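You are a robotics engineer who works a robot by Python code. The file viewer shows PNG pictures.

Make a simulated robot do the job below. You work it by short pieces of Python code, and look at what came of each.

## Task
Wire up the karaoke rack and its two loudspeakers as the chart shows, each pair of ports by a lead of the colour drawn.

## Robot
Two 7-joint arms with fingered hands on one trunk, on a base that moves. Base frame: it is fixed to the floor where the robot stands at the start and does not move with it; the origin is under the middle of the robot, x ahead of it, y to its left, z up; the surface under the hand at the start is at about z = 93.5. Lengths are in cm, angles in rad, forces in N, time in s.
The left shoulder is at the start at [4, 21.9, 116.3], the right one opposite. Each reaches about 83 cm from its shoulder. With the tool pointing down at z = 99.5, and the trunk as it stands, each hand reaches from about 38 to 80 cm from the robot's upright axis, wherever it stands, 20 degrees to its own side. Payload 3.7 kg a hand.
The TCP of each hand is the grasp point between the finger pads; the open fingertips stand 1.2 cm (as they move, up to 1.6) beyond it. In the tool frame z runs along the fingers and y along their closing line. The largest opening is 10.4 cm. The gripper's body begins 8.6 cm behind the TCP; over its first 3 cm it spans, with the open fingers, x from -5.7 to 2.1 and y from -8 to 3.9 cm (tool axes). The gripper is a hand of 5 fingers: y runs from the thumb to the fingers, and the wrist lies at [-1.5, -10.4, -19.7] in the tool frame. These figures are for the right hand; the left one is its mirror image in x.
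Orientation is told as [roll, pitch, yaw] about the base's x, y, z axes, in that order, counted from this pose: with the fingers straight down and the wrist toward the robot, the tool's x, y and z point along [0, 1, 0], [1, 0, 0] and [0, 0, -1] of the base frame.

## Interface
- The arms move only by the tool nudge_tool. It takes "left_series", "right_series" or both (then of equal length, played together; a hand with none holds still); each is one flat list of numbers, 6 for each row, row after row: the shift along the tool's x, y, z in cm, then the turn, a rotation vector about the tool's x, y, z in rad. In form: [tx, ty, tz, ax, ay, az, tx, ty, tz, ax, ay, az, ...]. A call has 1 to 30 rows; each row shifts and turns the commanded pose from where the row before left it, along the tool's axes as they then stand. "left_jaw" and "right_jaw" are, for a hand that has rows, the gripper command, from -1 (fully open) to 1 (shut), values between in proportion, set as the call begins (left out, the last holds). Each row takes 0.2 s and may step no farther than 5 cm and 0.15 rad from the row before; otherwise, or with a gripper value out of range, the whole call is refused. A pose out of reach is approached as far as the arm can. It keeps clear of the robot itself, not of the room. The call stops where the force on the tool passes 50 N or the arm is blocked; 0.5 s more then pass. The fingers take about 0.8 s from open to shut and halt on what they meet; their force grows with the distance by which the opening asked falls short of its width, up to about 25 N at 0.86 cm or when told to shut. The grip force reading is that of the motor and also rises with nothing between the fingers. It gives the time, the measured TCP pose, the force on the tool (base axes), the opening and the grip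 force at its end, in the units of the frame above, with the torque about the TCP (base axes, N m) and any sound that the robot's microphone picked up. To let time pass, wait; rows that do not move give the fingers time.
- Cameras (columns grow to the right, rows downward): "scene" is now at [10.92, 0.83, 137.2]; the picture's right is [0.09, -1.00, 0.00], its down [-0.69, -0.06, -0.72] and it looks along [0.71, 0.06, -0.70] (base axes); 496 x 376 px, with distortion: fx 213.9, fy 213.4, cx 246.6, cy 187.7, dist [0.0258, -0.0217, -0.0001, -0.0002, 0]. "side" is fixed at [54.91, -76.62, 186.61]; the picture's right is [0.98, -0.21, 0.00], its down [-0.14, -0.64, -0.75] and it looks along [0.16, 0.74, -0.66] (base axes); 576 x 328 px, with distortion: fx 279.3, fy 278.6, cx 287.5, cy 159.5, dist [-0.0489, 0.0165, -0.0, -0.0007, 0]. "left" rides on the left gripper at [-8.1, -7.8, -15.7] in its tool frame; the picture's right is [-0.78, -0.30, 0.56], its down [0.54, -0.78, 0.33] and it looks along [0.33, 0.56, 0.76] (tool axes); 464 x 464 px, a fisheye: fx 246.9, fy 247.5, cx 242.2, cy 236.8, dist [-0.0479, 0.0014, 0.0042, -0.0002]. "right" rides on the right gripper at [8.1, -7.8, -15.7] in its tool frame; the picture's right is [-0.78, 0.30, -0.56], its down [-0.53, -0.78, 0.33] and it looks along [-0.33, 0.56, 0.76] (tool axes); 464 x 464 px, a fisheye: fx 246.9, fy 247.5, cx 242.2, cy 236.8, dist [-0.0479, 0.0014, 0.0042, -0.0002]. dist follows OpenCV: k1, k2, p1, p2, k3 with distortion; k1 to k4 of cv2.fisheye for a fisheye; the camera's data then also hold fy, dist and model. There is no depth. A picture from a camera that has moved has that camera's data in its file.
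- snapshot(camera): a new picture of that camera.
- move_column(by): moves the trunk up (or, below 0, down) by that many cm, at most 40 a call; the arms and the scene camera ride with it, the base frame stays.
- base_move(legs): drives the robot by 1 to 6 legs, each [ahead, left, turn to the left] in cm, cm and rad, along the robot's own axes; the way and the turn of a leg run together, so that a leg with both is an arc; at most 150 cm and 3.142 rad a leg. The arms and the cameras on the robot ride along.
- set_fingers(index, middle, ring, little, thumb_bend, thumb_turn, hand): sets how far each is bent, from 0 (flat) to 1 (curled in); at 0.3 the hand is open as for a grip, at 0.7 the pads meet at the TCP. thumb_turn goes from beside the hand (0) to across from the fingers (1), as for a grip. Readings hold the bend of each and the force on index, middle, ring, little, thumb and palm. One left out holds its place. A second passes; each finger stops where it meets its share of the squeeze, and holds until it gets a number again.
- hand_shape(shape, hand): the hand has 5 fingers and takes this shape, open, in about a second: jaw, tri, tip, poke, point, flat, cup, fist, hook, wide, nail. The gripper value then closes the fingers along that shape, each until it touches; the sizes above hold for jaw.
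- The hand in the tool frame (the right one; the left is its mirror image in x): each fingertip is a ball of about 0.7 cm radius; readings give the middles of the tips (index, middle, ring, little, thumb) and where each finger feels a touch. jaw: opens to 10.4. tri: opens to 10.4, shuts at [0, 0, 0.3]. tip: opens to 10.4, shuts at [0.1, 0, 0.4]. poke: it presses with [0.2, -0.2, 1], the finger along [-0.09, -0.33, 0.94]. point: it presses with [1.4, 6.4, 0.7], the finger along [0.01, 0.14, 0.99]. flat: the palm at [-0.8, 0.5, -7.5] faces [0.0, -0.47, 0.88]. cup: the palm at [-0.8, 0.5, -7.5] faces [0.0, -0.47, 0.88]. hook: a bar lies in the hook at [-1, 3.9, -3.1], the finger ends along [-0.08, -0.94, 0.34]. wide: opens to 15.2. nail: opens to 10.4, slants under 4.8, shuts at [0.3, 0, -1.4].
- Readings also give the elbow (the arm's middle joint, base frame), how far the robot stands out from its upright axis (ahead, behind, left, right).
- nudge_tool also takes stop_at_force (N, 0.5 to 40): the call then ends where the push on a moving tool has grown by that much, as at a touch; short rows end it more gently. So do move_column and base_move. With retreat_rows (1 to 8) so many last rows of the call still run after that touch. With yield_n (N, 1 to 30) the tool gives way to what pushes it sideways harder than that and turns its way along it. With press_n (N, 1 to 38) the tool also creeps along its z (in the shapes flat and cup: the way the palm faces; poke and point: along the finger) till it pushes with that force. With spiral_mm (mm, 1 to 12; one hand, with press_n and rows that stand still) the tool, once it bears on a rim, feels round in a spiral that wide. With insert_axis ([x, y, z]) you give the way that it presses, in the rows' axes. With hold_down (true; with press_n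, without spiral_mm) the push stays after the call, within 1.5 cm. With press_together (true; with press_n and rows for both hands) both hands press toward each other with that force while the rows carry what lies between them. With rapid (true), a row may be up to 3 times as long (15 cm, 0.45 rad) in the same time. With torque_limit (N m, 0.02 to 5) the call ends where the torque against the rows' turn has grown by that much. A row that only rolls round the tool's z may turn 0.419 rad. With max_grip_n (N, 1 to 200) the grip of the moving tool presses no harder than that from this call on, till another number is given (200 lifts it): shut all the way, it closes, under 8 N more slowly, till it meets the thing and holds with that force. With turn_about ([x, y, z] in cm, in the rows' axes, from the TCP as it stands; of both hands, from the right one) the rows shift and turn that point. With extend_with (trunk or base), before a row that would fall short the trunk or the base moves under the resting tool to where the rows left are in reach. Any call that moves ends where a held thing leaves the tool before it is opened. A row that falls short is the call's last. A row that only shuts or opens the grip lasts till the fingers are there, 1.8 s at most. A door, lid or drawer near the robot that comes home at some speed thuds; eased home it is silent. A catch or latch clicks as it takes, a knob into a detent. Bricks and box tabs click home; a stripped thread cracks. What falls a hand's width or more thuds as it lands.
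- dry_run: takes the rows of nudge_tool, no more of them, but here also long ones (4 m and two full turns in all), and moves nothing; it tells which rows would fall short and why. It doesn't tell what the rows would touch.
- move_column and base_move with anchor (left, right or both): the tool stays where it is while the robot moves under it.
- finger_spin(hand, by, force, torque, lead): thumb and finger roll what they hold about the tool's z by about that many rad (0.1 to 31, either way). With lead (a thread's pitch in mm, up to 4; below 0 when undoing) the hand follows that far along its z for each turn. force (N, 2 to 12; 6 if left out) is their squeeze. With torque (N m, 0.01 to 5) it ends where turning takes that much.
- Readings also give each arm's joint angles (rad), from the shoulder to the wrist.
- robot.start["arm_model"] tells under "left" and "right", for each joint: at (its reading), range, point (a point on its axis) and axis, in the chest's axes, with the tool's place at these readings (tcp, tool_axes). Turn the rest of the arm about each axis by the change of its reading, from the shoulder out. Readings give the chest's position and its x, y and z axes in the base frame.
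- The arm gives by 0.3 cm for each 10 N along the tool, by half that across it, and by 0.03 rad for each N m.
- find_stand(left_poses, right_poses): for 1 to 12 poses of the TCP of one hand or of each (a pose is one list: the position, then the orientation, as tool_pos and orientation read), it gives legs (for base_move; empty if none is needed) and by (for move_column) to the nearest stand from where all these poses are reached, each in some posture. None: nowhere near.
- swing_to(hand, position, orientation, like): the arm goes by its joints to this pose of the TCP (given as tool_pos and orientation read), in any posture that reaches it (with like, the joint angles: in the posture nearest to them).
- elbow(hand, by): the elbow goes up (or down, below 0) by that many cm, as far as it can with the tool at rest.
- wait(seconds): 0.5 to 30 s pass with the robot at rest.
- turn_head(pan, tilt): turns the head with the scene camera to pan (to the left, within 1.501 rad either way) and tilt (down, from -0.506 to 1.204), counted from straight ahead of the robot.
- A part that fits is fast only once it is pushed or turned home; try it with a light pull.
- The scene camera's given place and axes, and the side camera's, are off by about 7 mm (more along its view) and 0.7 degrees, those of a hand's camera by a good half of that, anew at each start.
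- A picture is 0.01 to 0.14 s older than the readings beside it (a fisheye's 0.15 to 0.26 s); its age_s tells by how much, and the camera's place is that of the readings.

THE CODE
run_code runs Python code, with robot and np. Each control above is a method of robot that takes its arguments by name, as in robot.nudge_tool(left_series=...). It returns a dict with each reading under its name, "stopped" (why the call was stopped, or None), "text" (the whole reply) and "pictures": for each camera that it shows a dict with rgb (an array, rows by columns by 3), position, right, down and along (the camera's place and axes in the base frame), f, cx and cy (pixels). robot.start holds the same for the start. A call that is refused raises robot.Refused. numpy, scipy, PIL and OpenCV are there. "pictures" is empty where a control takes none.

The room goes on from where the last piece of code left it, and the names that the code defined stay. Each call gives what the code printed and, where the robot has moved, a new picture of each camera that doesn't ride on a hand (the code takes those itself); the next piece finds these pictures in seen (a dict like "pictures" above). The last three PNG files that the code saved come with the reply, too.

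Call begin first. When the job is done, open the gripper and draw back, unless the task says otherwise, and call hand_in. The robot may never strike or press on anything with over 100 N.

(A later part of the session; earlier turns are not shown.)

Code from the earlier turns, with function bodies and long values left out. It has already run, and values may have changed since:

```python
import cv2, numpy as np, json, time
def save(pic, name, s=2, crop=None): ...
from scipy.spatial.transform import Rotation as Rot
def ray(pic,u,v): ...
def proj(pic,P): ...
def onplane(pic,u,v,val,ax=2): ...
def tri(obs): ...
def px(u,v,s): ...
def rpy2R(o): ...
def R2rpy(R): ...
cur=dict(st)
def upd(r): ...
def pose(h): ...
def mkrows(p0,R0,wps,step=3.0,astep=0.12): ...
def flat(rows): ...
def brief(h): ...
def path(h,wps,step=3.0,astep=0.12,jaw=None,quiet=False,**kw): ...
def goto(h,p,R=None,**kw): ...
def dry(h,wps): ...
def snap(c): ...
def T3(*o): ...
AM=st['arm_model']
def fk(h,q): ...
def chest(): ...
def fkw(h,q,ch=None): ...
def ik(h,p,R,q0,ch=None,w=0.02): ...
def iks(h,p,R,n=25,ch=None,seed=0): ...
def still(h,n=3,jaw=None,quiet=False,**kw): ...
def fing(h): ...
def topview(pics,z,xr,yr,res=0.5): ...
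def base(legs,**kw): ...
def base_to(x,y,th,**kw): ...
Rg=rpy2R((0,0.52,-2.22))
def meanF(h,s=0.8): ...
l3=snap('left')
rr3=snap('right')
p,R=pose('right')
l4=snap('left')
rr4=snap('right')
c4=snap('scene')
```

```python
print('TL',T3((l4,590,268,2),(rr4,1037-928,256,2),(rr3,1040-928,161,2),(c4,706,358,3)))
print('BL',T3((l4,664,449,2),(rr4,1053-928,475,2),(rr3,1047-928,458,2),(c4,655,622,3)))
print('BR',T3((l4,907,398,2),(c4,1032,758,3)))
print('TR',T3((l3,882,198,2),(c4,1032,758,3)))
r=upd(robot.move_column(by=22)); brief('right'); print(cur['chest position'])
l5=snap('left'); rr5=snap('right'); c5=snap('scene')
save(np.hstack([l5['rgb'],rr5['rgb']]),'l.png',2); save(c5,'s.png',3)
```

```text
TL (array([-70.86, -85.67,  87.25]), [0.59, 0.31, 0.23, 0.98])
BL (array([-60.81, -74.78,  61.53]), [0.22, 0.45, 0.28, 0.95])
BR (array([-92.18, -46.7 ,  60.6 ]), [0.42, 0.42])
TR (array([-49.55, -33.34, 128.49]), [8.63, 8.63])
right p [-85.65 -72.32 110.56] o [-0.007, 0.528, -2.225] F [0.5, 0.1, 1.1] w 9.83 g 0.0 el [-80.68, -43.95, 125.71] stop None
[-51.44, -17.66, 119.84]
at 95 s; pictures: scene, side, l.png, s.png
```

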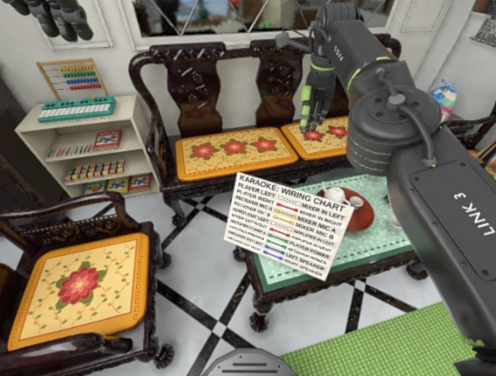

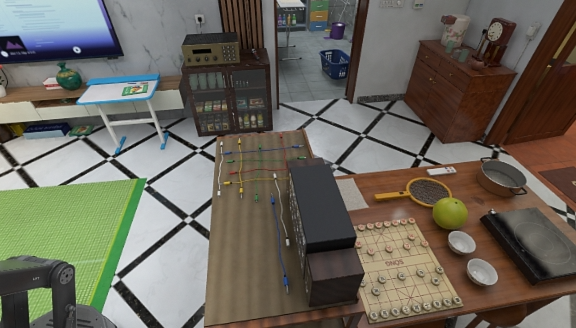

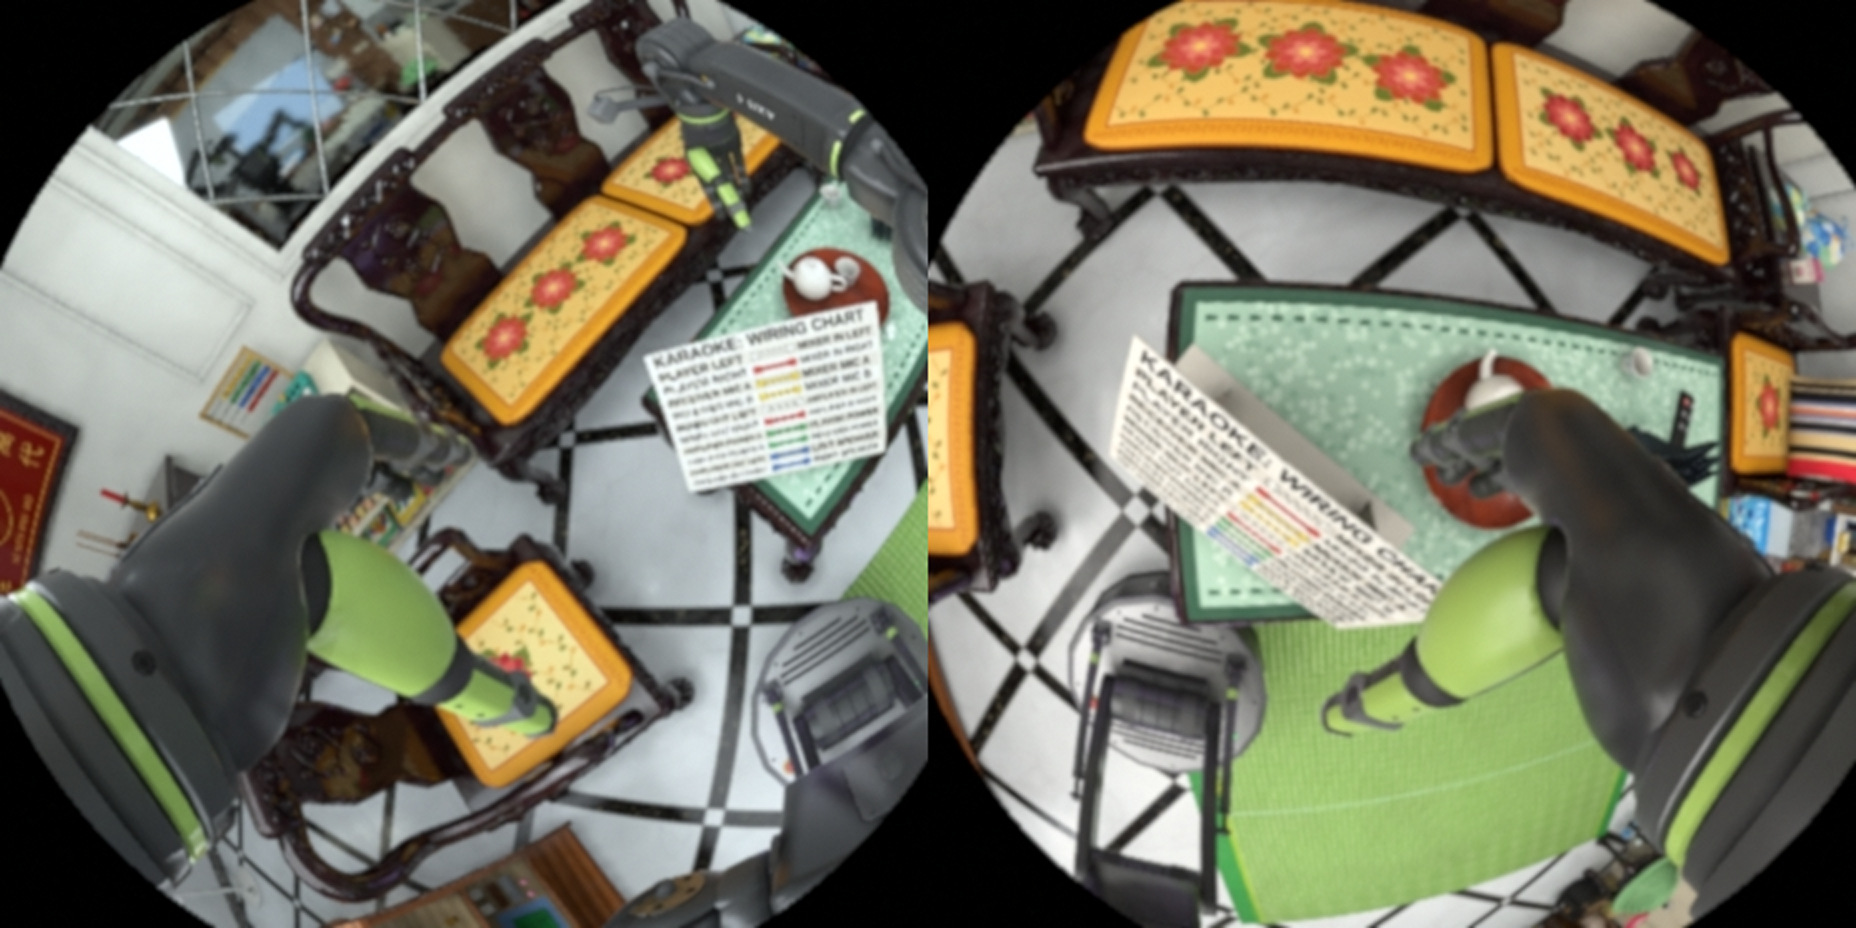

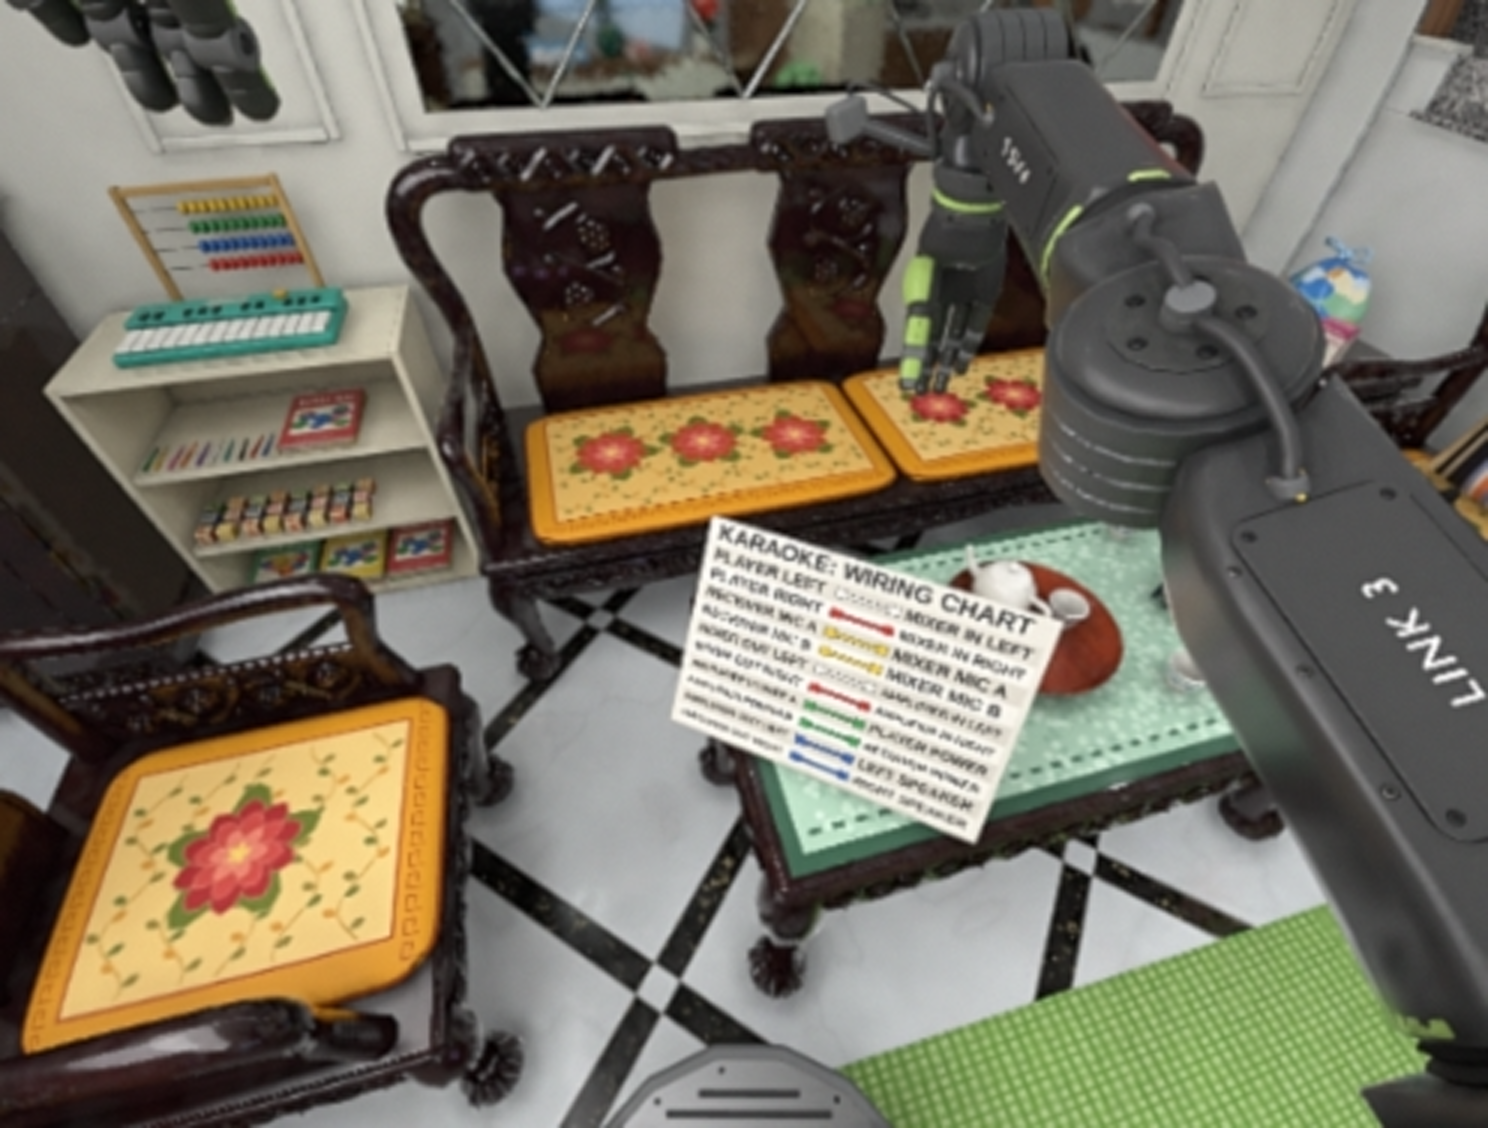

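```python
goto('right',(-86,-55,122),(0,0.1,-2.0),step=2.5)
base_to(-35,0,-1.9)
base_to(-35,0,0.0)
base_to(0,5,-0.05); brief('right'); brief('left')
upd(robot.turn_head(pan=0.05,tilt=0.77))
c=snap('scene'); save(c,'s.png',3)
```

```text
right p [-86.07 -54.96 121.83] o [0.002, 0.09, -1.995] F [0.2, 0.4, -0.1] w 9.84 g 0.1 el [-101.61, -21.28, 136.07] stop None
base [-35.38, -1.05, -1.903] None [54.3, 32.5, 50.0, 49.5]
base [-34.62, 0.72, 0.008] None [54.7, 30.9, 49.9, 50.9]
base [0.01, 4.48, -0.048] None [54.5, 31.9, 49.8, 50.3]
right p [ 46.1  -16.3  121.58] o [0.001, 0.087, -0.14] F [0.2, 0.3, 0.2] w 9.84 g 0.1 el [19.04, -39.09, 136.57] stop None
left p [ 31.59  22.94 136.34] o [-0.002, -0.001, -0.046] F [0.8, 0.9, 0.3] w 10.38 g 0.1 el [5.45, 46.66, 144.48] stop None
at 112 s; pictures: scene, side, s.png
```

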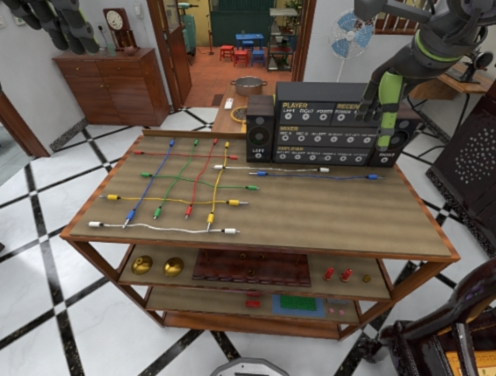

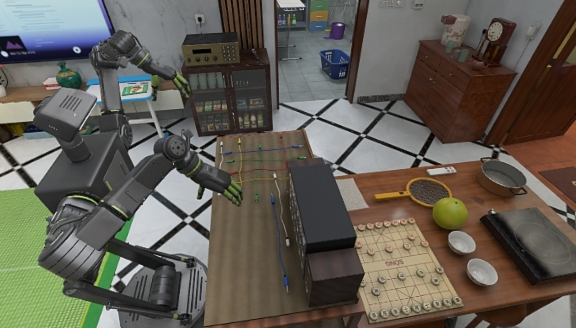

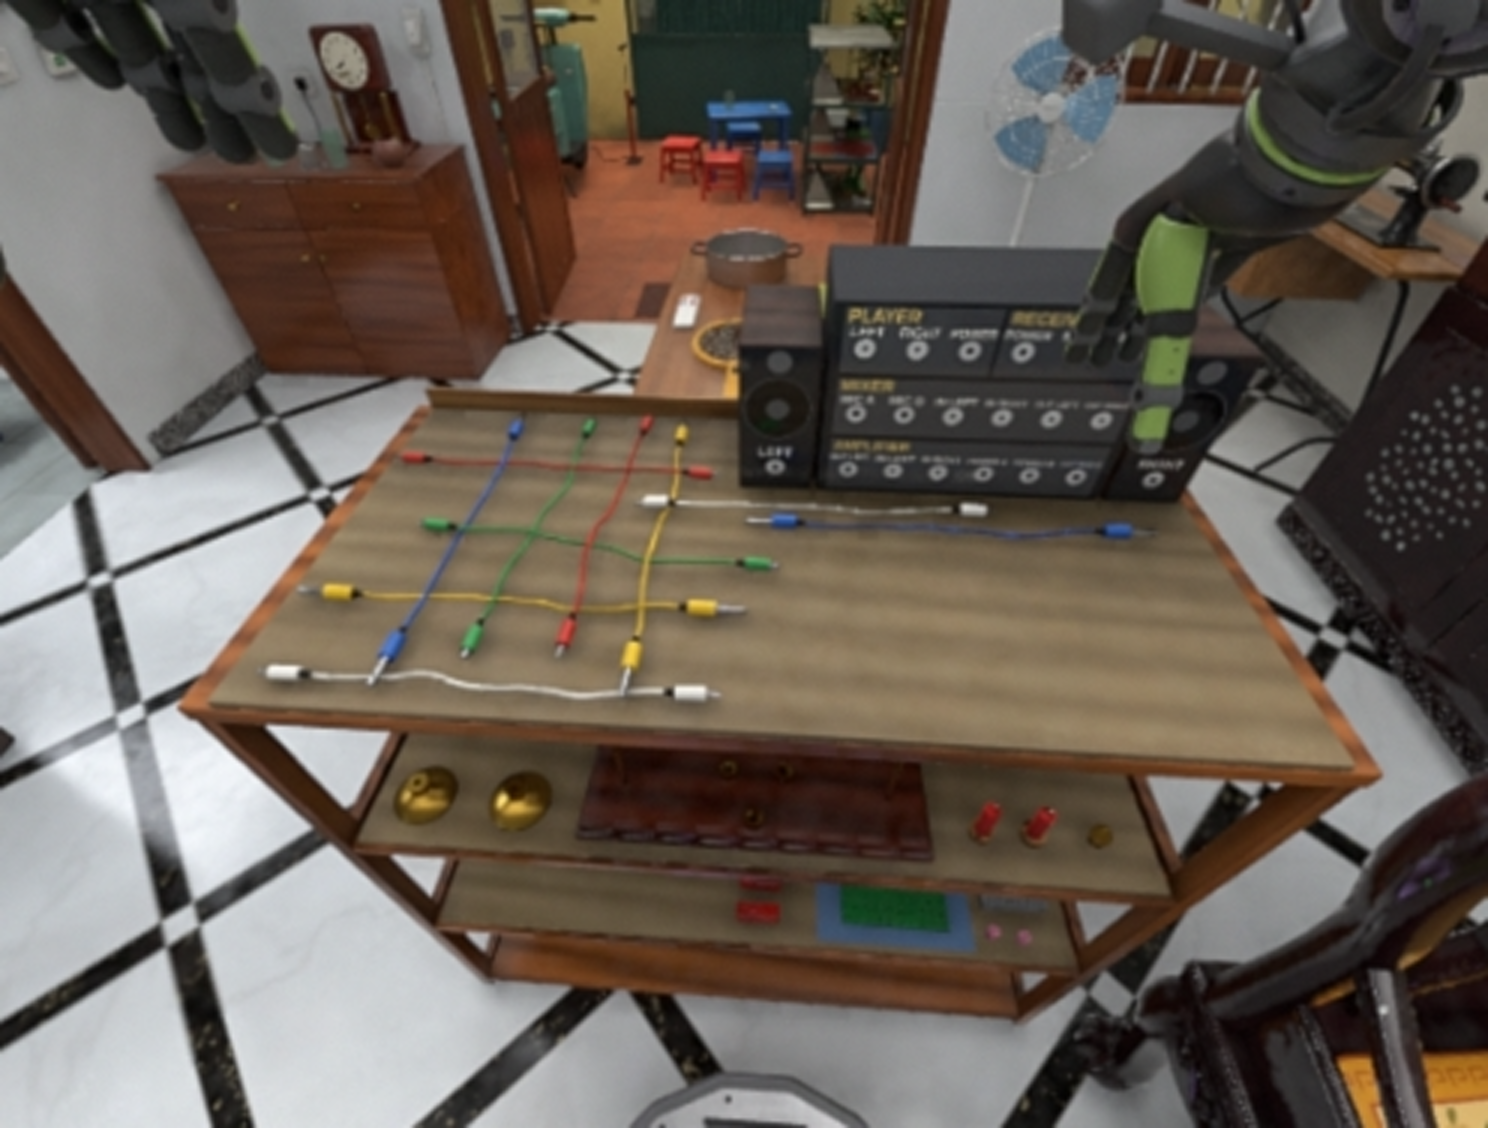

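```python
ims=[]
for sh in ['tri','tip']:
    upd(robot.hand_shape(shape=sh,hand='right')); print(sh); fing('right')
    for j in (0.4,0.7):
        still('right',5,jaw=j,quiet=True); print(j,cur['right_gripper_width']); fing('right')
    ims.append(snap('right')['rgb']); ims.append(cv2.resize(snap('scene')['rgb'][0:200,296:496],(464,464),interpolation=cv2.INTER_CUBIC))
save(np.vstack([np.hstack(ims[:2]),np.hstack(ims[2:])]),'r.png',2)
```

```text
tri
  ff [0.1, 0.0, 0.0, 0.0, 0.0, 0.0] tips [[0.85, 5.78, 0.3], [-0.92, 5.8, 0.47], [-2.41, -0.75, -5.12], [-3.58, -0.81, -5.58], [-0.04, -6.04, 0.12]] bend [0.31, 0.3, 0.92, 0.93, 0.34, 0.97] T [0.03, 0.02, -0.02]
0.4 3.12
  ff [0.0, 0.0, 0.1, 0.0, 0.0, 0.0] tips [[0.98, 2.28, 0.41], [-0.89, 2.27, 0.33], [-2.51, -0.64, -5.48], [-3.69, -0.86, -6.23], [-0.02, -2.51, 0.37]] bend [0.58, 0.58, 0.95, 0.96, 0.58, 1.0] T [0.0, -0.02, 0.0]
0.7 1.45
  ff [0.1, 0.0, 0.0, 0.0, 0.0, 0.0] tips [[0.87, 1.55, 0.36], [-0.93, 1.46, 0.37], [-2.49, -0.67, -5.54], [-3.69, -0.86, -6.23], [-0.02, -1.58, 0.33]] bend [0.64, 0.64, 0.96, 0.97, 0.64, 1.0] T [-0.01, 0.02, -0.01]
tip
  ff [0.0, 0.0, 0.0, 0.0, 0.1, 0.0] tips [[0.11, 5.67, 0.34], [-0.9, -0.39, -4.5], [-2.49, -0.67, -5.54], [-3.62, -0.92, -6.2], [0.0, -5.76, 0.25]] bend [0.32, 0.92, 0.95, 0.96, 0.34, 0.98] T [0.01, 0.01, 0.01]
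0.4 3.06
  ff [0.0, 0.1, 0.1, 0.0, 0.0, 0.0] tips [[-0.05, 2.33, 0.43], [-0.94, -0.36, -4.72], [-2.44, -0.69, -5.42], [-3.67, -0.77, -6.25], [0.01, -2.36, 0.31]] bend [0.57, 0.93, 0.95, 0.96, 0.57, 1.0] T [-0.02, -0.01, 0.02]
0.7 1.41
  ff [0.0, 0.1, 0.1, 0.1, 0.0, 0.0] tips [[0.1, 1.47, 0.39], [-0.94, -0.36, -4.72], [-2.44, -0.69, -5.42], [-3.67, -0.77, -6.25], [-0.05, -1.7, 0.25]] bend [0.63, 0.93, 0.95, 0.96, 0.65, 1.0] T [0.0, 0.01, -0.02]
at 123 s; pictures: scene, side, r.png
```

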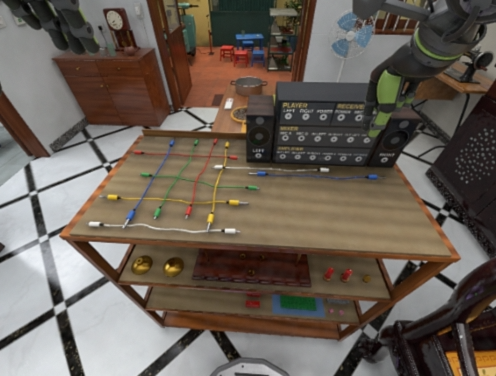

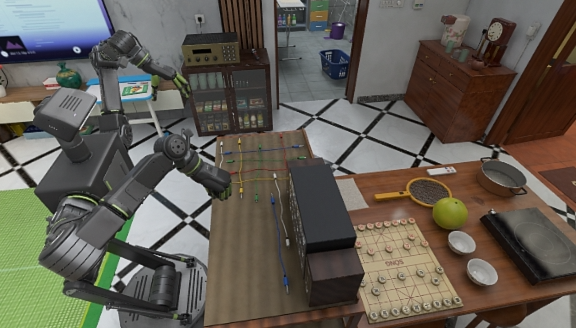

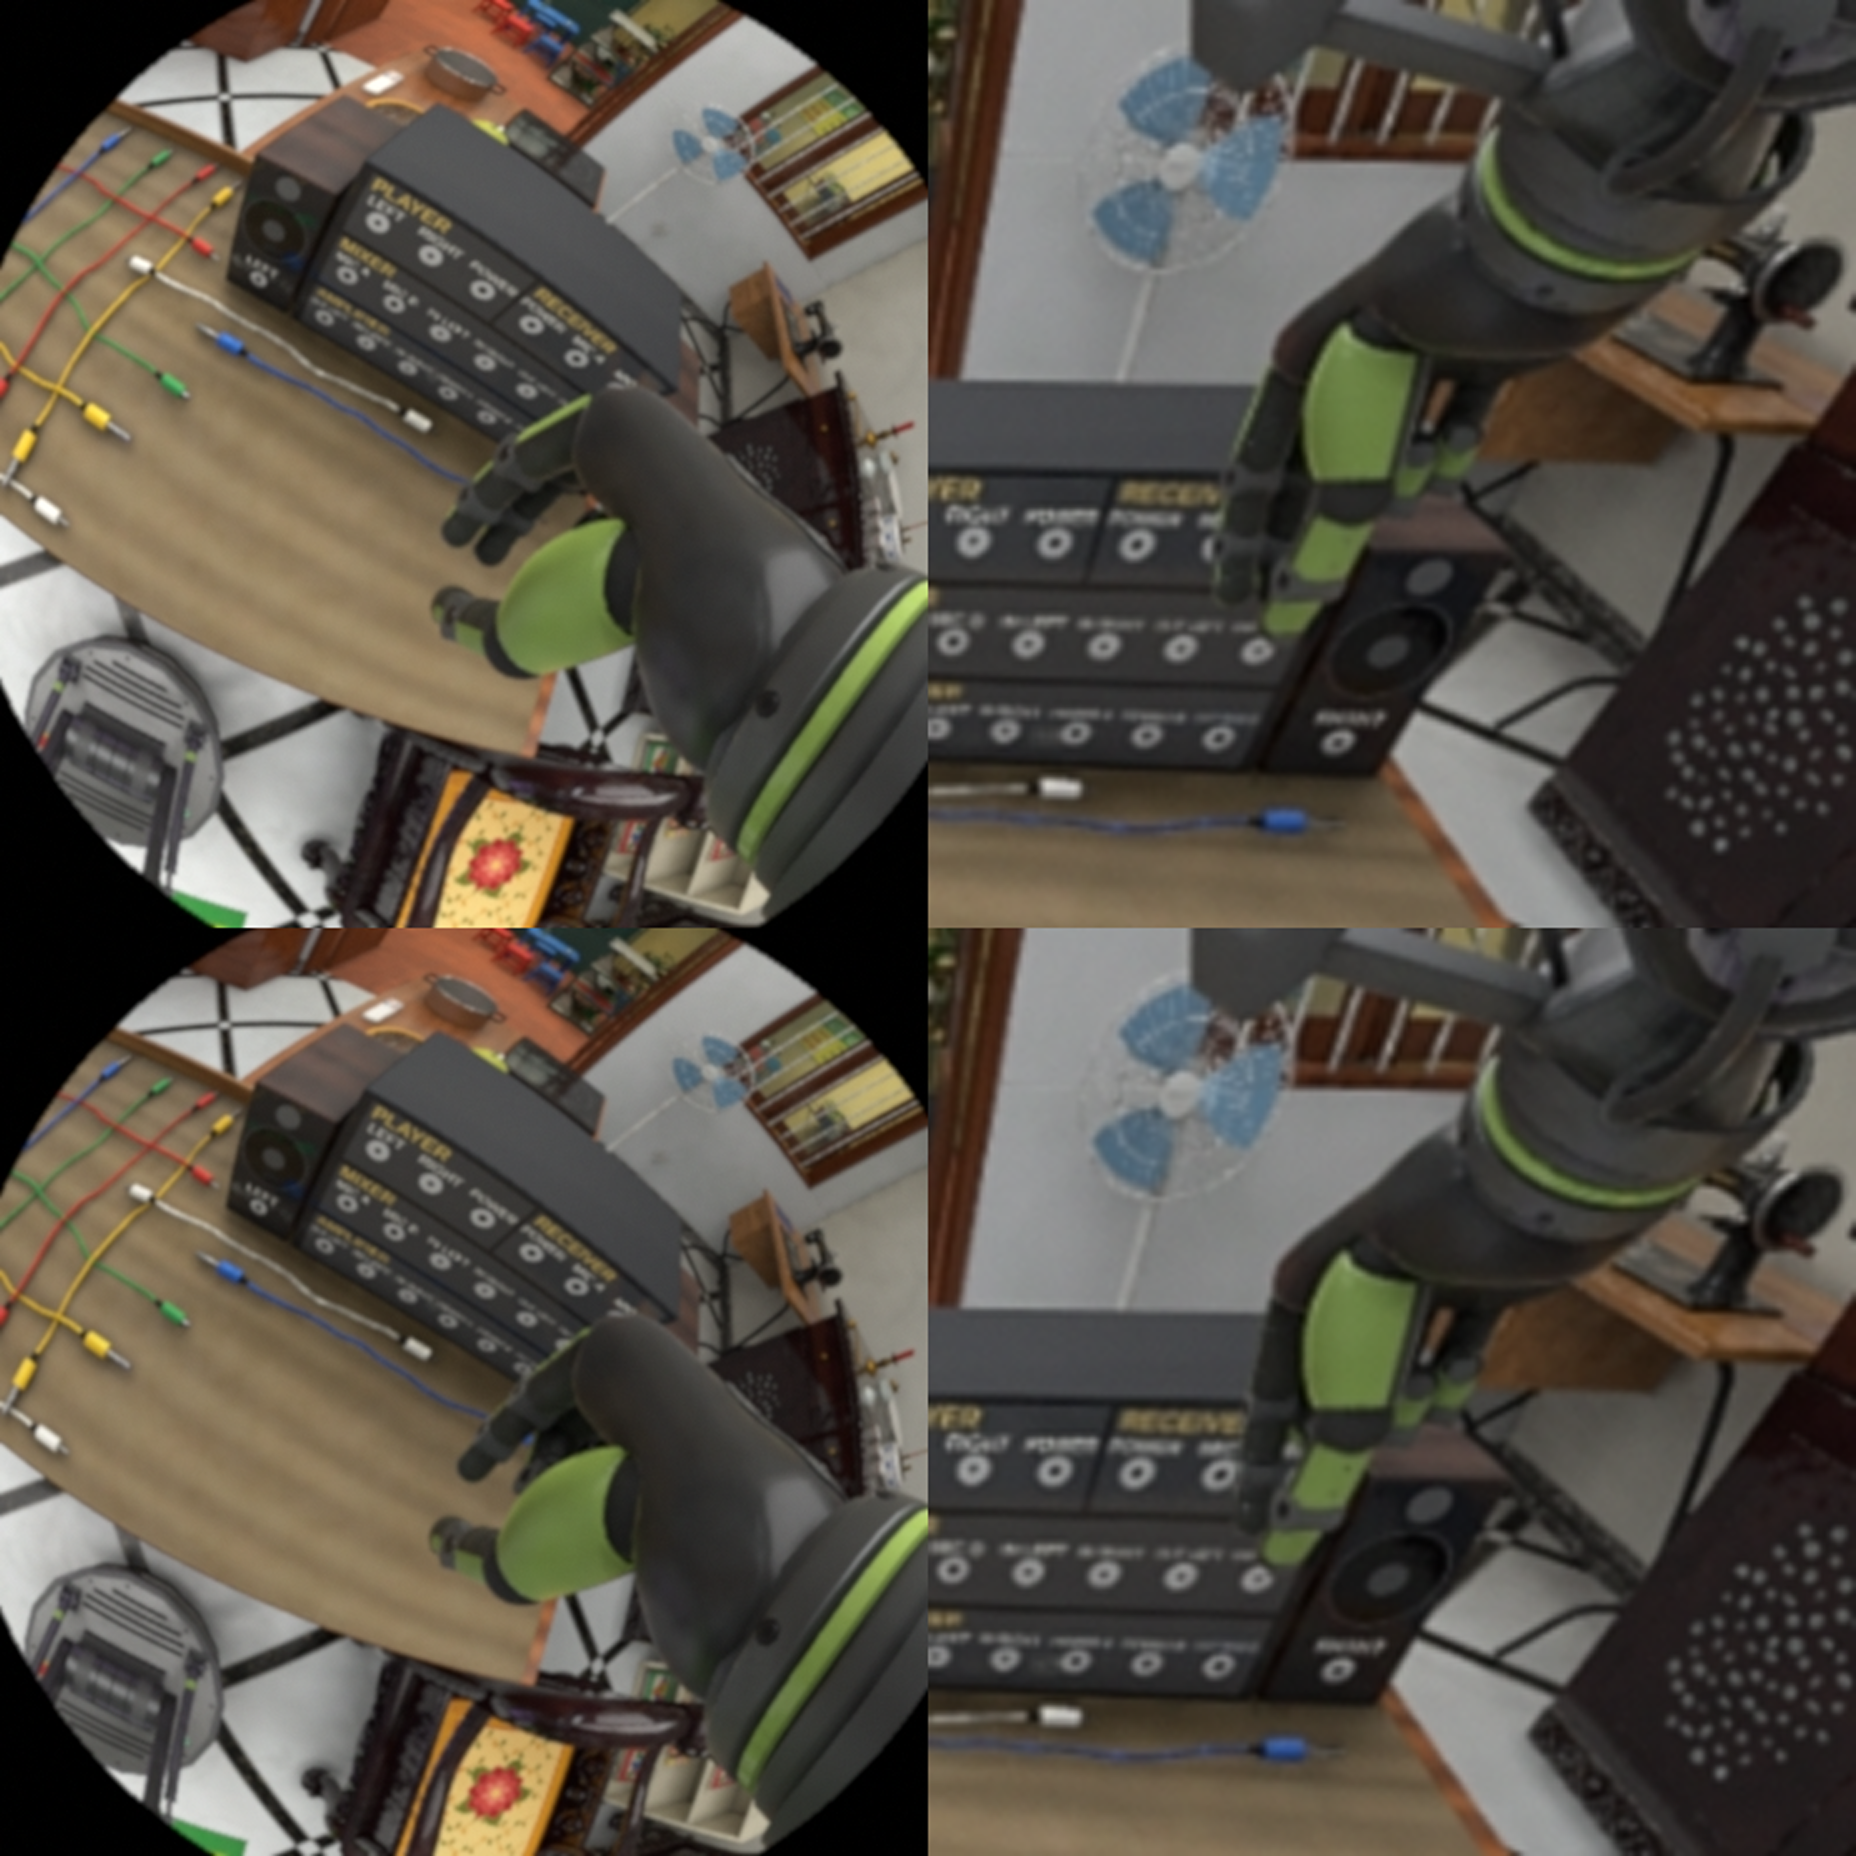

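```python
CAM={'right':np.array([8.1,-7.8,-15.7]),'left':np.array([-8.1,-7.8,-15.7])}
def handpts(h):
    P=[[0,0,1.1],[0,3,1.1],[0,-3.5,1.1],[1,3,0.5],[1,-3.5,.5],[-1,3,.5],[-1,-3.5,.5],[1.5,4.5,-3],[1.5,-5,-4],[-5.3,2.5,-3.2],[-5.3,-1.2,-4.5],[-5.8,3,-8],[2.4,3,-8],[-5.8,-8,-11],[2.4,-8,-11]]
    for c,r in (([-1.5,-10.4,-19.7],5.0),([8.1,-7.8,-15.7],2.0),([-1.5,-6,-14],4.5)):
        for d in np.vstack([np.eye(3),-np.eye(3)]): P.append(np.array(c)+r*d)
    P=np.array(P,float)
    if h=='left': P[:,0]*=-1
    return P
def clear(h,p,R):
    W=np.array(p)+handpts(h)@R.T
    xr=70.6+0.052*(W[:,1]+2.5)
    drack=np.maximum.reduce([xr-W[:,0],W[:,2]-116.5,W[:,1]-7,-44-W[:,1]])
    dt=np.maximum(W[:,2]-94.3,37-W[:,0])
    return round(float(drack.min()),1),round(float(dt.min()),1)
def settle_snap(c):
    upd(robot.wait(seconds=0.5)); return snap(c)
CAL=[]
views=[((46,-18,112),(0,-0.6,0.3)),((48,-8,109),(0,-0.5,0.5)),((48,-27,109),(0,-0.5,0.4)),((47,-20,120),(0,-0.3,-0.3)),((50,-5,116),(0.3,-0.2,-0.8))]
for c,o in views:
    R=rpy2R(o); p=np.array(c)-R@CAM['right']; print(p,clear('right',p,R))
dry('right',[(np.array(c)-rpy2R(o)@CAM['right'],o) for c,o in views])
```

```text
[ 63.01 -21.22 103.45] (3.7, 6.3)
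[64.5  -8.22 98.96] (2.5, 2.0)
[ 64.39 -28.86  98.96] (1.8, 2.0)
[ 56.16 -31.31 107.31] (9.3, 10.9)
[ 55.51 -15.12 100.5 ] (11.3, 4.5)
every row is in reach
right fingertips at the last pose, as now bent (base frame): [[56.7, -16.0, 100.5], [53.0, -15.7, 104.6], [51.5, -16.7, 104.9], [50.4, -17.5, 105.2], [54.5, -13.9, 100.0]]
at 123 s; pictures: scene, side
```

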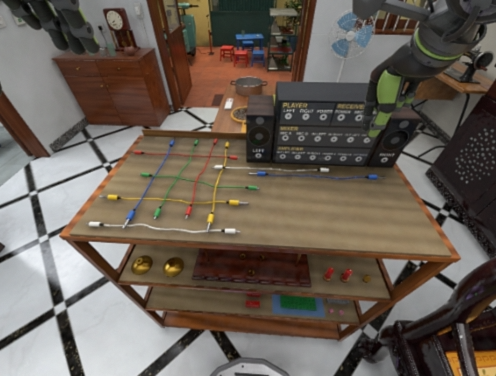

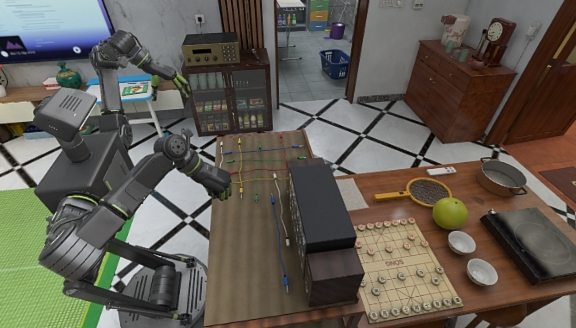

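```python
views=[((46,-18,112),(0,-0.6,0.3)),((47,-10,111),(0,-0.5,0.5)),((47,-29,111),(0,-0.5,0.4)),((47,-20,120),(0,-0.3,-0.3)),((50,-5,117),(0.3,-0.2,-0.8))]
for c,o in views:
    R=rpy2R(o); p=np.array(c)-R@CAM['right']
    r=goto('right',p,R,step=2.5); print(cur['right_joint angles'])
    if r['stopped']: break
    CAL.append(settle_snap('right'))
save(np.vstack([np.hstack([CAL[0]['rgb'],CAL[1]['rgb']]),np.hstack([CAL[2]['rgb'],CAL[4]['rgb']])]),'r.png',2)
```

```text
right p [ 63.06 -21.08 103.37] o [0.003, -0.599, 0.302] F [0.1, -0.4, 0.2] w 1.4 g 0.1 el [20.4, -43.9, 120.4] stop None
[1.616, 1.018, -1.82, 1.709, -2.768, 0.342, -1.857]
right p [ 63.55 -10.39 100.91] o [-0.009, -0.499, 0.502] F [0.4, 0.1, -0.3] w 1.4 g 0.1 el [26.15, -39.14, 120.27] stop None
[1.625, 0.784, -1.85, 1.627, -2.487, 0.33, -2.112]
right p [ 63.55 -30.93 101.12] o [0.007, -0.503, 0.396] F [-0.3, 0.4, -0.7] w 1.4 g 0.0 el [21.35, -42.21, 127.72] stop None
[2.044, 0.899, -2.581, 1.393, -2.255, -0.23, -2.101]
right p [ 56.04 -31.43 107.3 ] o [0.004, -0.304, -0.306] F [0.5, -0.1, 0.1] w 1.4 g 0.0 el [16.73, -44.94, 127.33] stop None
[2.094, 1.08, -2.131, 1.901, -2.309, 1.007, -1.787]
right p [ 55.69 -14.71 101.41] o [0.301, -0.201, -0.798] F [-0.2, 0.4, 1.1] w 1.4 g 0.1 el [28.44, -35.32, 126.05] stop None
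[1.831, 0.618, -1.977, 1.925, -2.342, 1.468, -0.876]
at 136 s; pictures: scene, side, r.png
```

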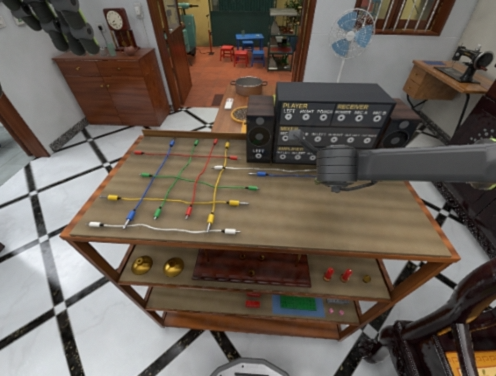

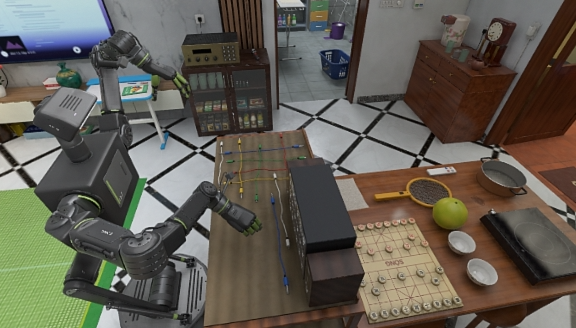

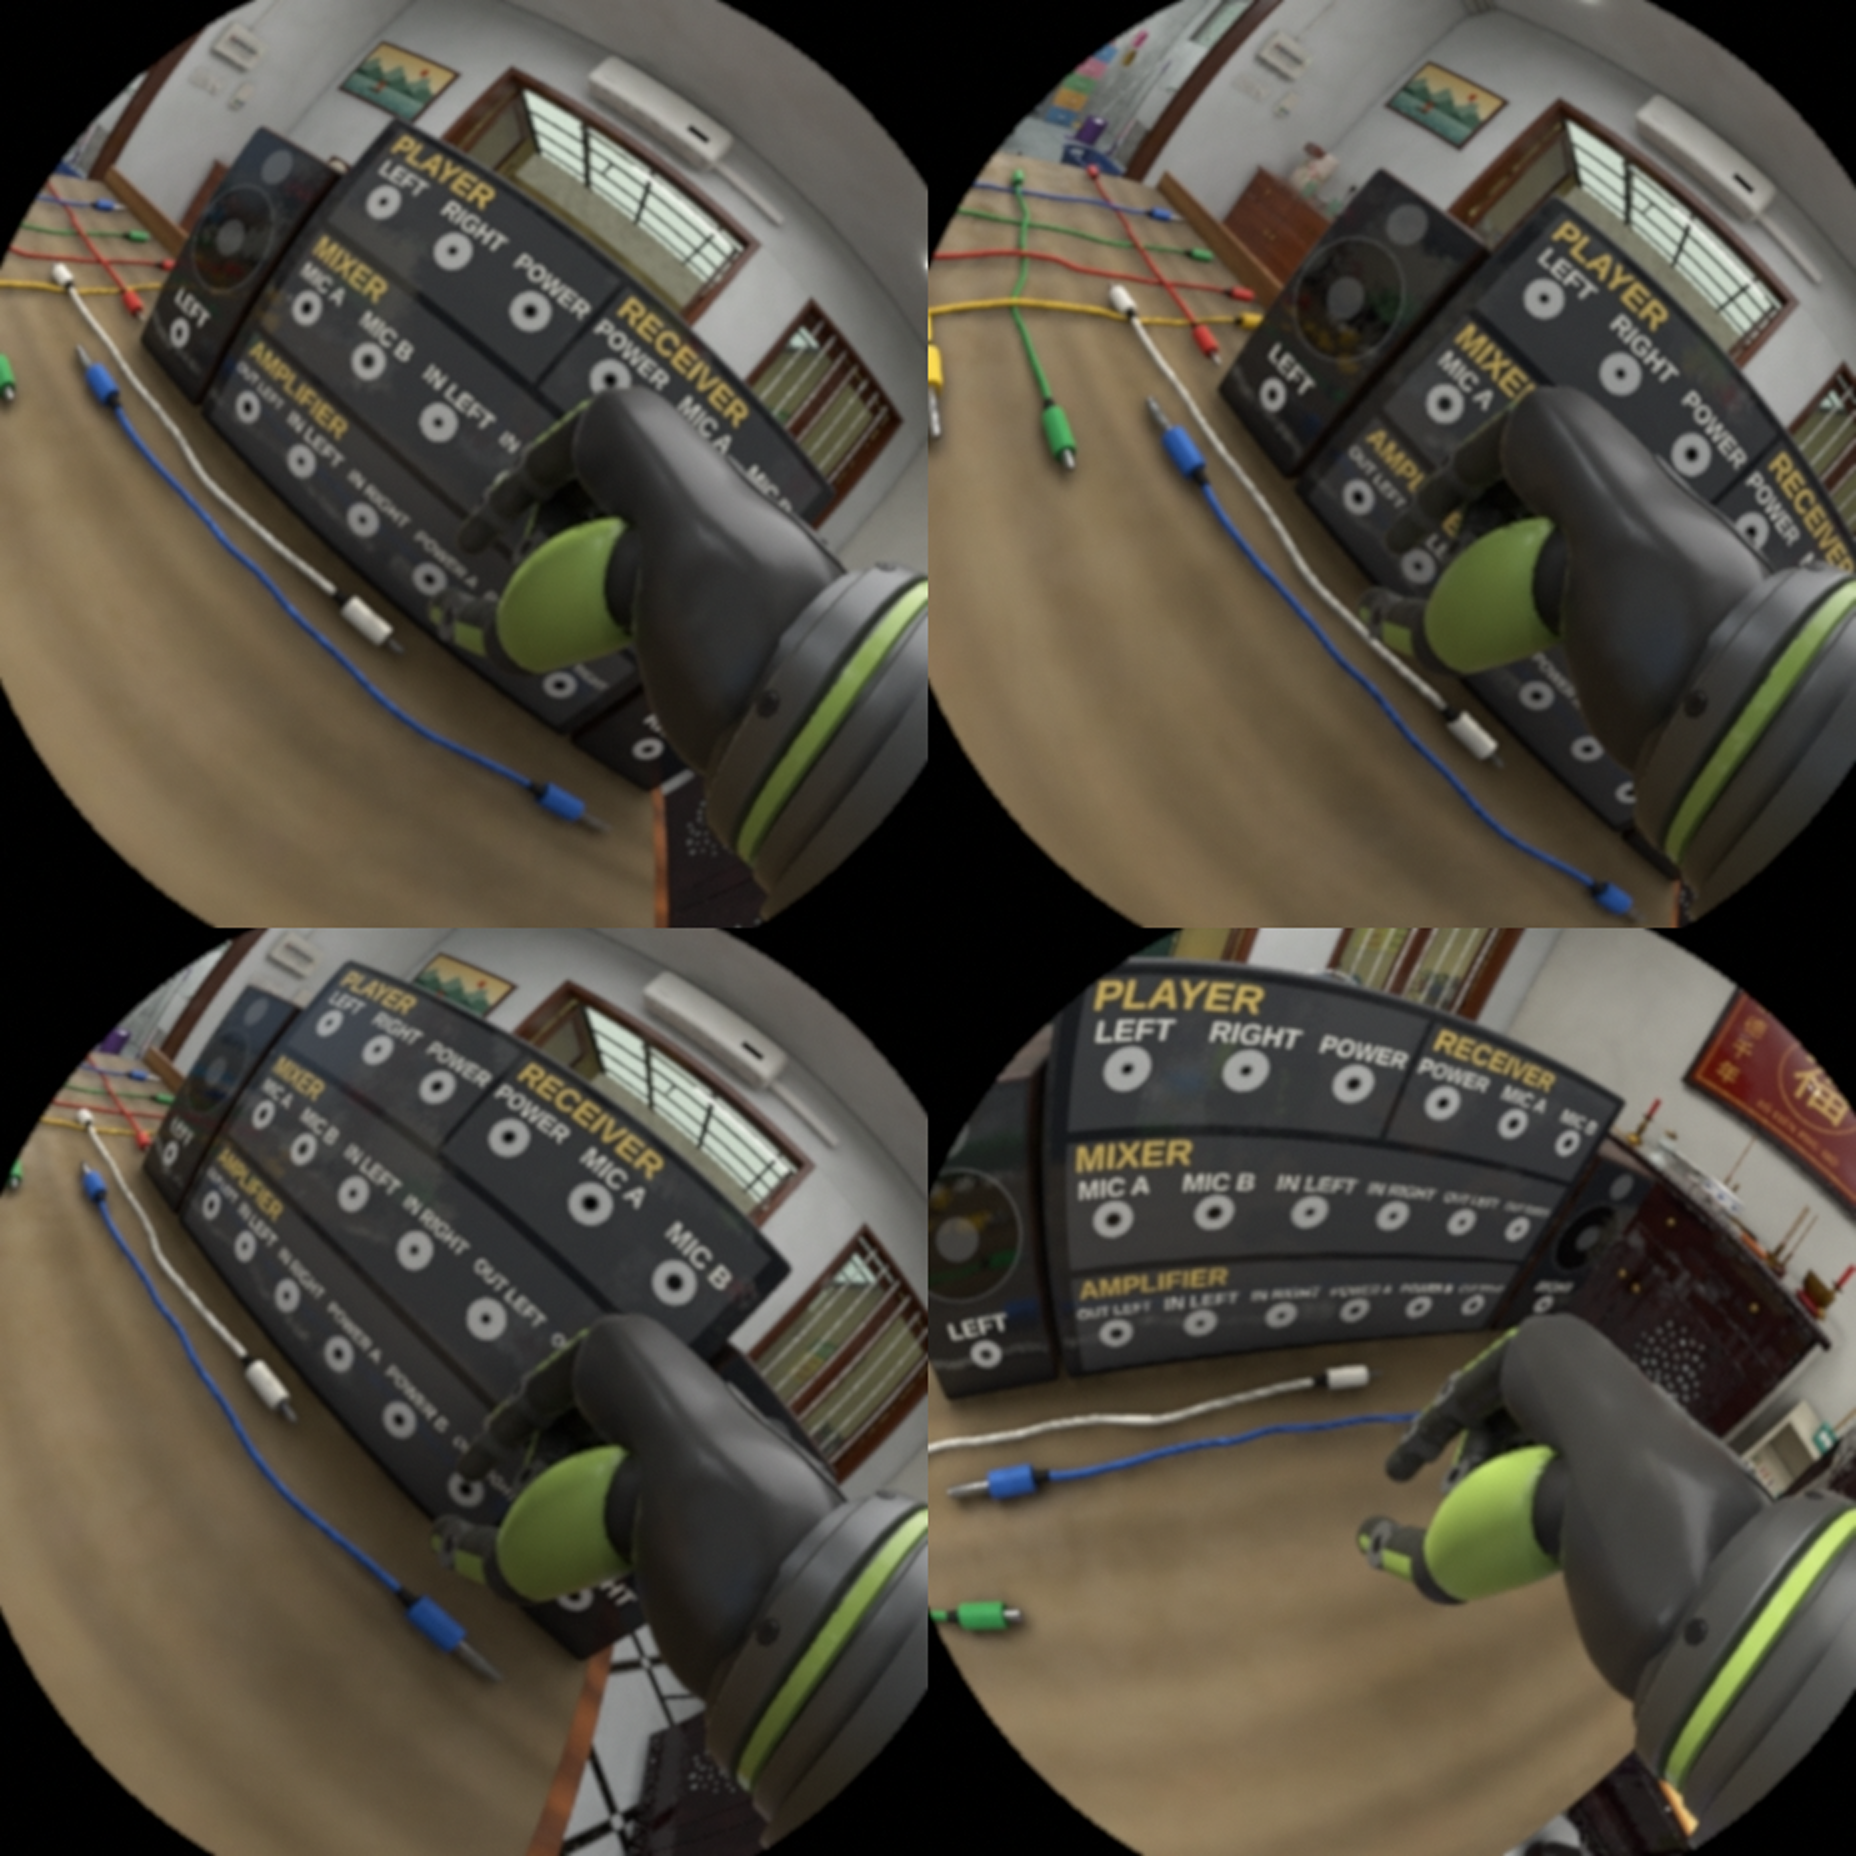

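```python
def Rw(head,phi=0.65,psi=0.0,h='right',el=0.0):
    a=np.array([np.cos(head),np.sin(head),0]); Z=np.array([0,0,1.])
    x=np.cos(phi+el)*a+np.sin(phi+el)*Z; z=np.sin(phi+el)*a-np.cos(phi+el)*Z
    if h=='left': x=-x
    R=np.stack([x,np.cross(z,x),z],1)
    return Rot.from_rotvec(a*psi).as_matrix()@R
HD=-0.052
q0=np.array(cur['right_joint angles'])
lo,hi=np.array(AM['right']['range']).T
for by in (20,5,-10):
  for cz in (121,112):
    ch=(np.array([2,by,cz]),np.eye(3))
    for P in [(67,2,98),(67,-15,98),(65,-38,98),(67,-6,112),(66,-30,112)]:
        q,e=ik('right',np.array(P,float),Rw(HD),q0,ch)
        print(by,cz,P,q,round(e,2),round(np.min(np.minimum(q-lo,hi-q)),2),fkw('right',q,ch)[2][3])
print(clear('right',(68.3,-10,98.3),Rw(HD)),clear('right',(60,-10,95.3),Rw(HD)))
```

```text
20 121 (67, 2, 98) [ 1.57  0.29 -1.86  1.27 -2.3   1.65 -0.24] 0.0 0.36 [ 36.84  -9.07 120.51]
20 121 (67, -15, 98) [ 1.62  0.68 -1.92  1.4  -2.37  1.43 -0.38] 0.0 0.5 [ 31.79 -20.35 121.57]
20 121 (65, -38, 98) [ 1.63  1.01 -1.97  1.14 -2.33  0.98 -0.75] 0.0 0.53 [ 24.38 -27.8  121.33]
20 121 (67, -6, 112) [ 1.84  0.5  -1.82  1.39 -2.18  1.7  -0.47] 0.0 0.31 [ 33.68 -15.58 128.23]
20 121 (66, -30, 112) [ 1.89  0.95 -1.89  1.31 -2.24  1.34 -0.85] 0.0 0.62 [ 25.13 -26.61 126.71]
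20 112 (67, 2, 98) [ 1.73  0.31 -1.81  1.31 -2.2   1.74 -0.34] 0.0 0.27 [ 36.37  -9.71 116.51]
20 112 (67, -15, 98) [ 1.78  0.7  -1.88  1.43 -2.27  1.53 -0.51] 0.0 0.48 [ 30.91 -20.97 116.74]
20 112 (65, -38, 98) [ 1.8   1.04 -1.93  1.19 -2.25  1.12 -0.93] 0.0 0.61 [ 23.25 -28.37 115.4 ]
20 112 (67, -6, 112) [ 1.98  0.47 -1.77  1.29 -2.11  1.77 -0.63] 0.0 0.24 [ 32.84 -14.45 123.32]
20 112 (66, -30, 112) [ 2.02  0.89 -1.83  1.2  -2.17  1.44 -1.02] 0.0 0.56 [ 25.43 -25.39 120.93]
5 121 (67, 2, 98) [ 1.51 -0.18 -1.83  0.8  -2.25  1.69 -0.28] 0.0 0.22 [ 36.66  -9.44 118.83]
5 121 (67, -15, 98) [ 1.58  0.34 -1.86  1.3  -2.31  1.63 -0.25] 0.0 0.37 [ 36.43 -25.67 120.68]
5 121 (65, -38, 98) [ 1.64  0.87 -1.96  1.45 -2.4   1.32 -0.46] 0.0 0.46 [ 27.8  -39.96 121.91]
5 121 (67, -6, 112) [ 1.79  0.11 -1.76  1.13 -2.14  1.82 -0.39] 0.0 0.19 [ 36.91 -18.4  127.71]
5 121 (66, -30, 112) [ 1.87  0.72 -1.85  1.47 -2.22  1.6  -0.57] 0.0 0.41 [ 29.98 -36.48 127.97]
5 112 (67, 2, 98) [ 1.68 -0.15 -1.77  0.86 -2.18  1.79 -0.36] 0.0 0.22 [ 36.78 -10.21 115.04]
5 112 (67, -15, 98) [ 1.74  0.36 -1.82  1.34 -2.21  1.72 -0.35] 0.0 0.28 [ 35.9  -26.31 116.62]
5 112 (65, -38, 98) [ 1.81  0.89 -1.91  1.49 -2.3   1.43 -0.61] 0.0 0.56 [ 26.73 -40.53 116.5 ]
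5 112 (67, -6, 112) [ 1.94  0.07 -1.71  1.01 -2.08  1.87 -0.55] 0.0 0.14 [ 35.63 -17.13 123.19]
5 112 (66, -30, 112) [ 2.01  0.68 -1.8   1.37 -2.14  1.68 -0.73] 0.0 0.33 [ 29.51 -35.37 122.67]
-10 121 (67, 2, 98) [ 1.4  -0.4  -1.57  0.64 -2.55  1.64 -0.33] 5.27 0.0 [ 33.86 -17.73 116.2 ]
-10 121 (67, -15, 98) [ 1.52 -0.1  -1.83  0.9  -2.26  1.7  -0.26] 0.0 0.3 [ 37.16 -26.74 119.12]
-10 121 (65, -38, 98) [ 1.61  0.57 -1.9   1.49 -2.35  1.58 -0.26] 0.0 0.43 [ 33.54 -47.59 121.46]
-10 121 (67, -6, 112) [ 1.69 -0.4  -1.57  0.51 -2.35  1.8  -0.54] 0.9 0.0 [ 34.09 -17.73 124.4 ]
-10 121 (66, -30, 112) [ 1.83  0.38 -1.79  1.38 -2.15  1.78 -0.39] 0.0 0.22 [ 35.19 -41.82 128.34]
-10 112 (67, 2, 98) [ 1.59 -0.4  -1.57  0.66 -2.4   1.72 -0.39] 5.01 0.0 [ 34.28 -17.73 112.52]
-10 112 (67, -15, 98) [ 1.69 -0.08 -1.77  0.95 -2.18  1.79 -0.34] 0.0 0.21 [ 37.16 -27.47 115.33]
-10 112 (65, -38, 98) [ 1.77  0.6  -1.85  1.53 -2.24  1.67 -0.38] 0.0 0.33 [ 32.73 -48.21 117.04]
-10 112 (67, -6, 112) [ 1.87 -0.4  -1.57  0.47 -2.25  1.83 -0.65] 1.74 0.0 [ 33.05 -17.74 120.36]
-10 112 (66, -30, 112) [ 1.97  0.34 -1.74  1.27 -2.08  1.84 -0.55] 0.0 0.16 [ 34.12 -40.75 123.67]
(0.8, 3.0) (9.1, -0.0)
at 136 s; pictures: none, as the robot has not moved
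```

```python
goto('right',(52,-20,110),Rw(HD,0.6))
base_to(2,20,-0.05)
views=[((58,-10,104),Rw(HD,0.6)),((58,-28,104),Rw(HD,0.7)),((55,-20,100),Rw(HD,0.9,0.4)),((56,-2,104),Rw(HD+0.3,0.8,-0.4)),((58,-15,112),Rw(HD,0.6)),((54,-15,104),Rw(HD+0.8,0.6,-0.2))]
for p,R in views:
    print(clear('right',p,R))
    r=goto('right',p,R,step=2.5); print(cur['right_joint angles'])
    if r['stopped']: break
    CAL.append(settle_snap('right'))
save(np.vstack([np.hstack([c['rgb'] for c in CAL[5:8]]),np.hstack([c['rgb'] for c in CAL[8:11]])]),'r.png',1.4)
```

```text
right p [ 51.97 -20.31 110.04] o [0.591, 0.001, -1.625] F [-0.1, 0.7, -0.6] w 1.4 g 0.0 el [26.98, -34.84, 131.17] stop None
base [2.15, 19.71, -0.049] None [54.1, 31.8, 50.0, 45.6]
(11.1, 8.7)
right p [ 58.04  -9.84 103.86] o [0.601, 0.004, -1.626] F [0.1, 0.7, -0.7] w 1.4 g 0.0 el [29.28, -21.0, 128.52] stop None
[1.941, 0.648, -2.079, 1.805, -2.1, 1.637, -0.206]
(10.2, 8.7)
right p [ 58.02 -28.16 104.19] o [0.697, 0.001, -1.622] F [-0.2, -0.2, 0.1] w 1.4 g 0.0 el [19.46, -29.93, 125.53] stop None
[1.983, 1.082, -2.162, 1.752, -2.361, 1.335, -0.487]
(13.7, 2.7)
right p [ 55.04 -20.    99.95] o [0.906, 0.399, -1.621] F [-0.7, 0.1, 0.0] w 1.4 g 0.0 el [16.95, -31.49, 122.74] stop None
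[1.878, 1.182, -2.129, 2.018, -2.445, 1.199, 0.017]
(12.8, 7.4)
right p [ 55.99  -1.99 103.9 ] o [0.797, -0.4, -1.315] F [0.1, 0.1, -0.1] w 1.4 g 0.2 el [32.71, -16.32, 127.06] stop None
[1.85, 0.471, -2.19, 2.061, -2.581, 1.874, -0.098]
(10.8, 16.7)
right p [ 57.76 -15.12 112.06] o [0.604, -0.001, -1.622] F [-0.3, 0.8, 0.1] w 1.4 g 0.2 el [25.1, -24.75, 129.99] stop None
[2.063, 0.803, -1.983, 1.789, -2.077, 1.686, -0.463]
(13.1, 8.0)
right p [ 54.   -14.97 103.92] o [0.602, -0.2, -0.831] F [0.9, -0.2, -0.2] w 1.4 g 0.1 el [14.07, -32.56, 123.13] stop None
[1.97, 1.271, -2.129, 2.147, -2.618, 1.035, -0.944]
at 157 s; pictures: scene, side, r.png
```

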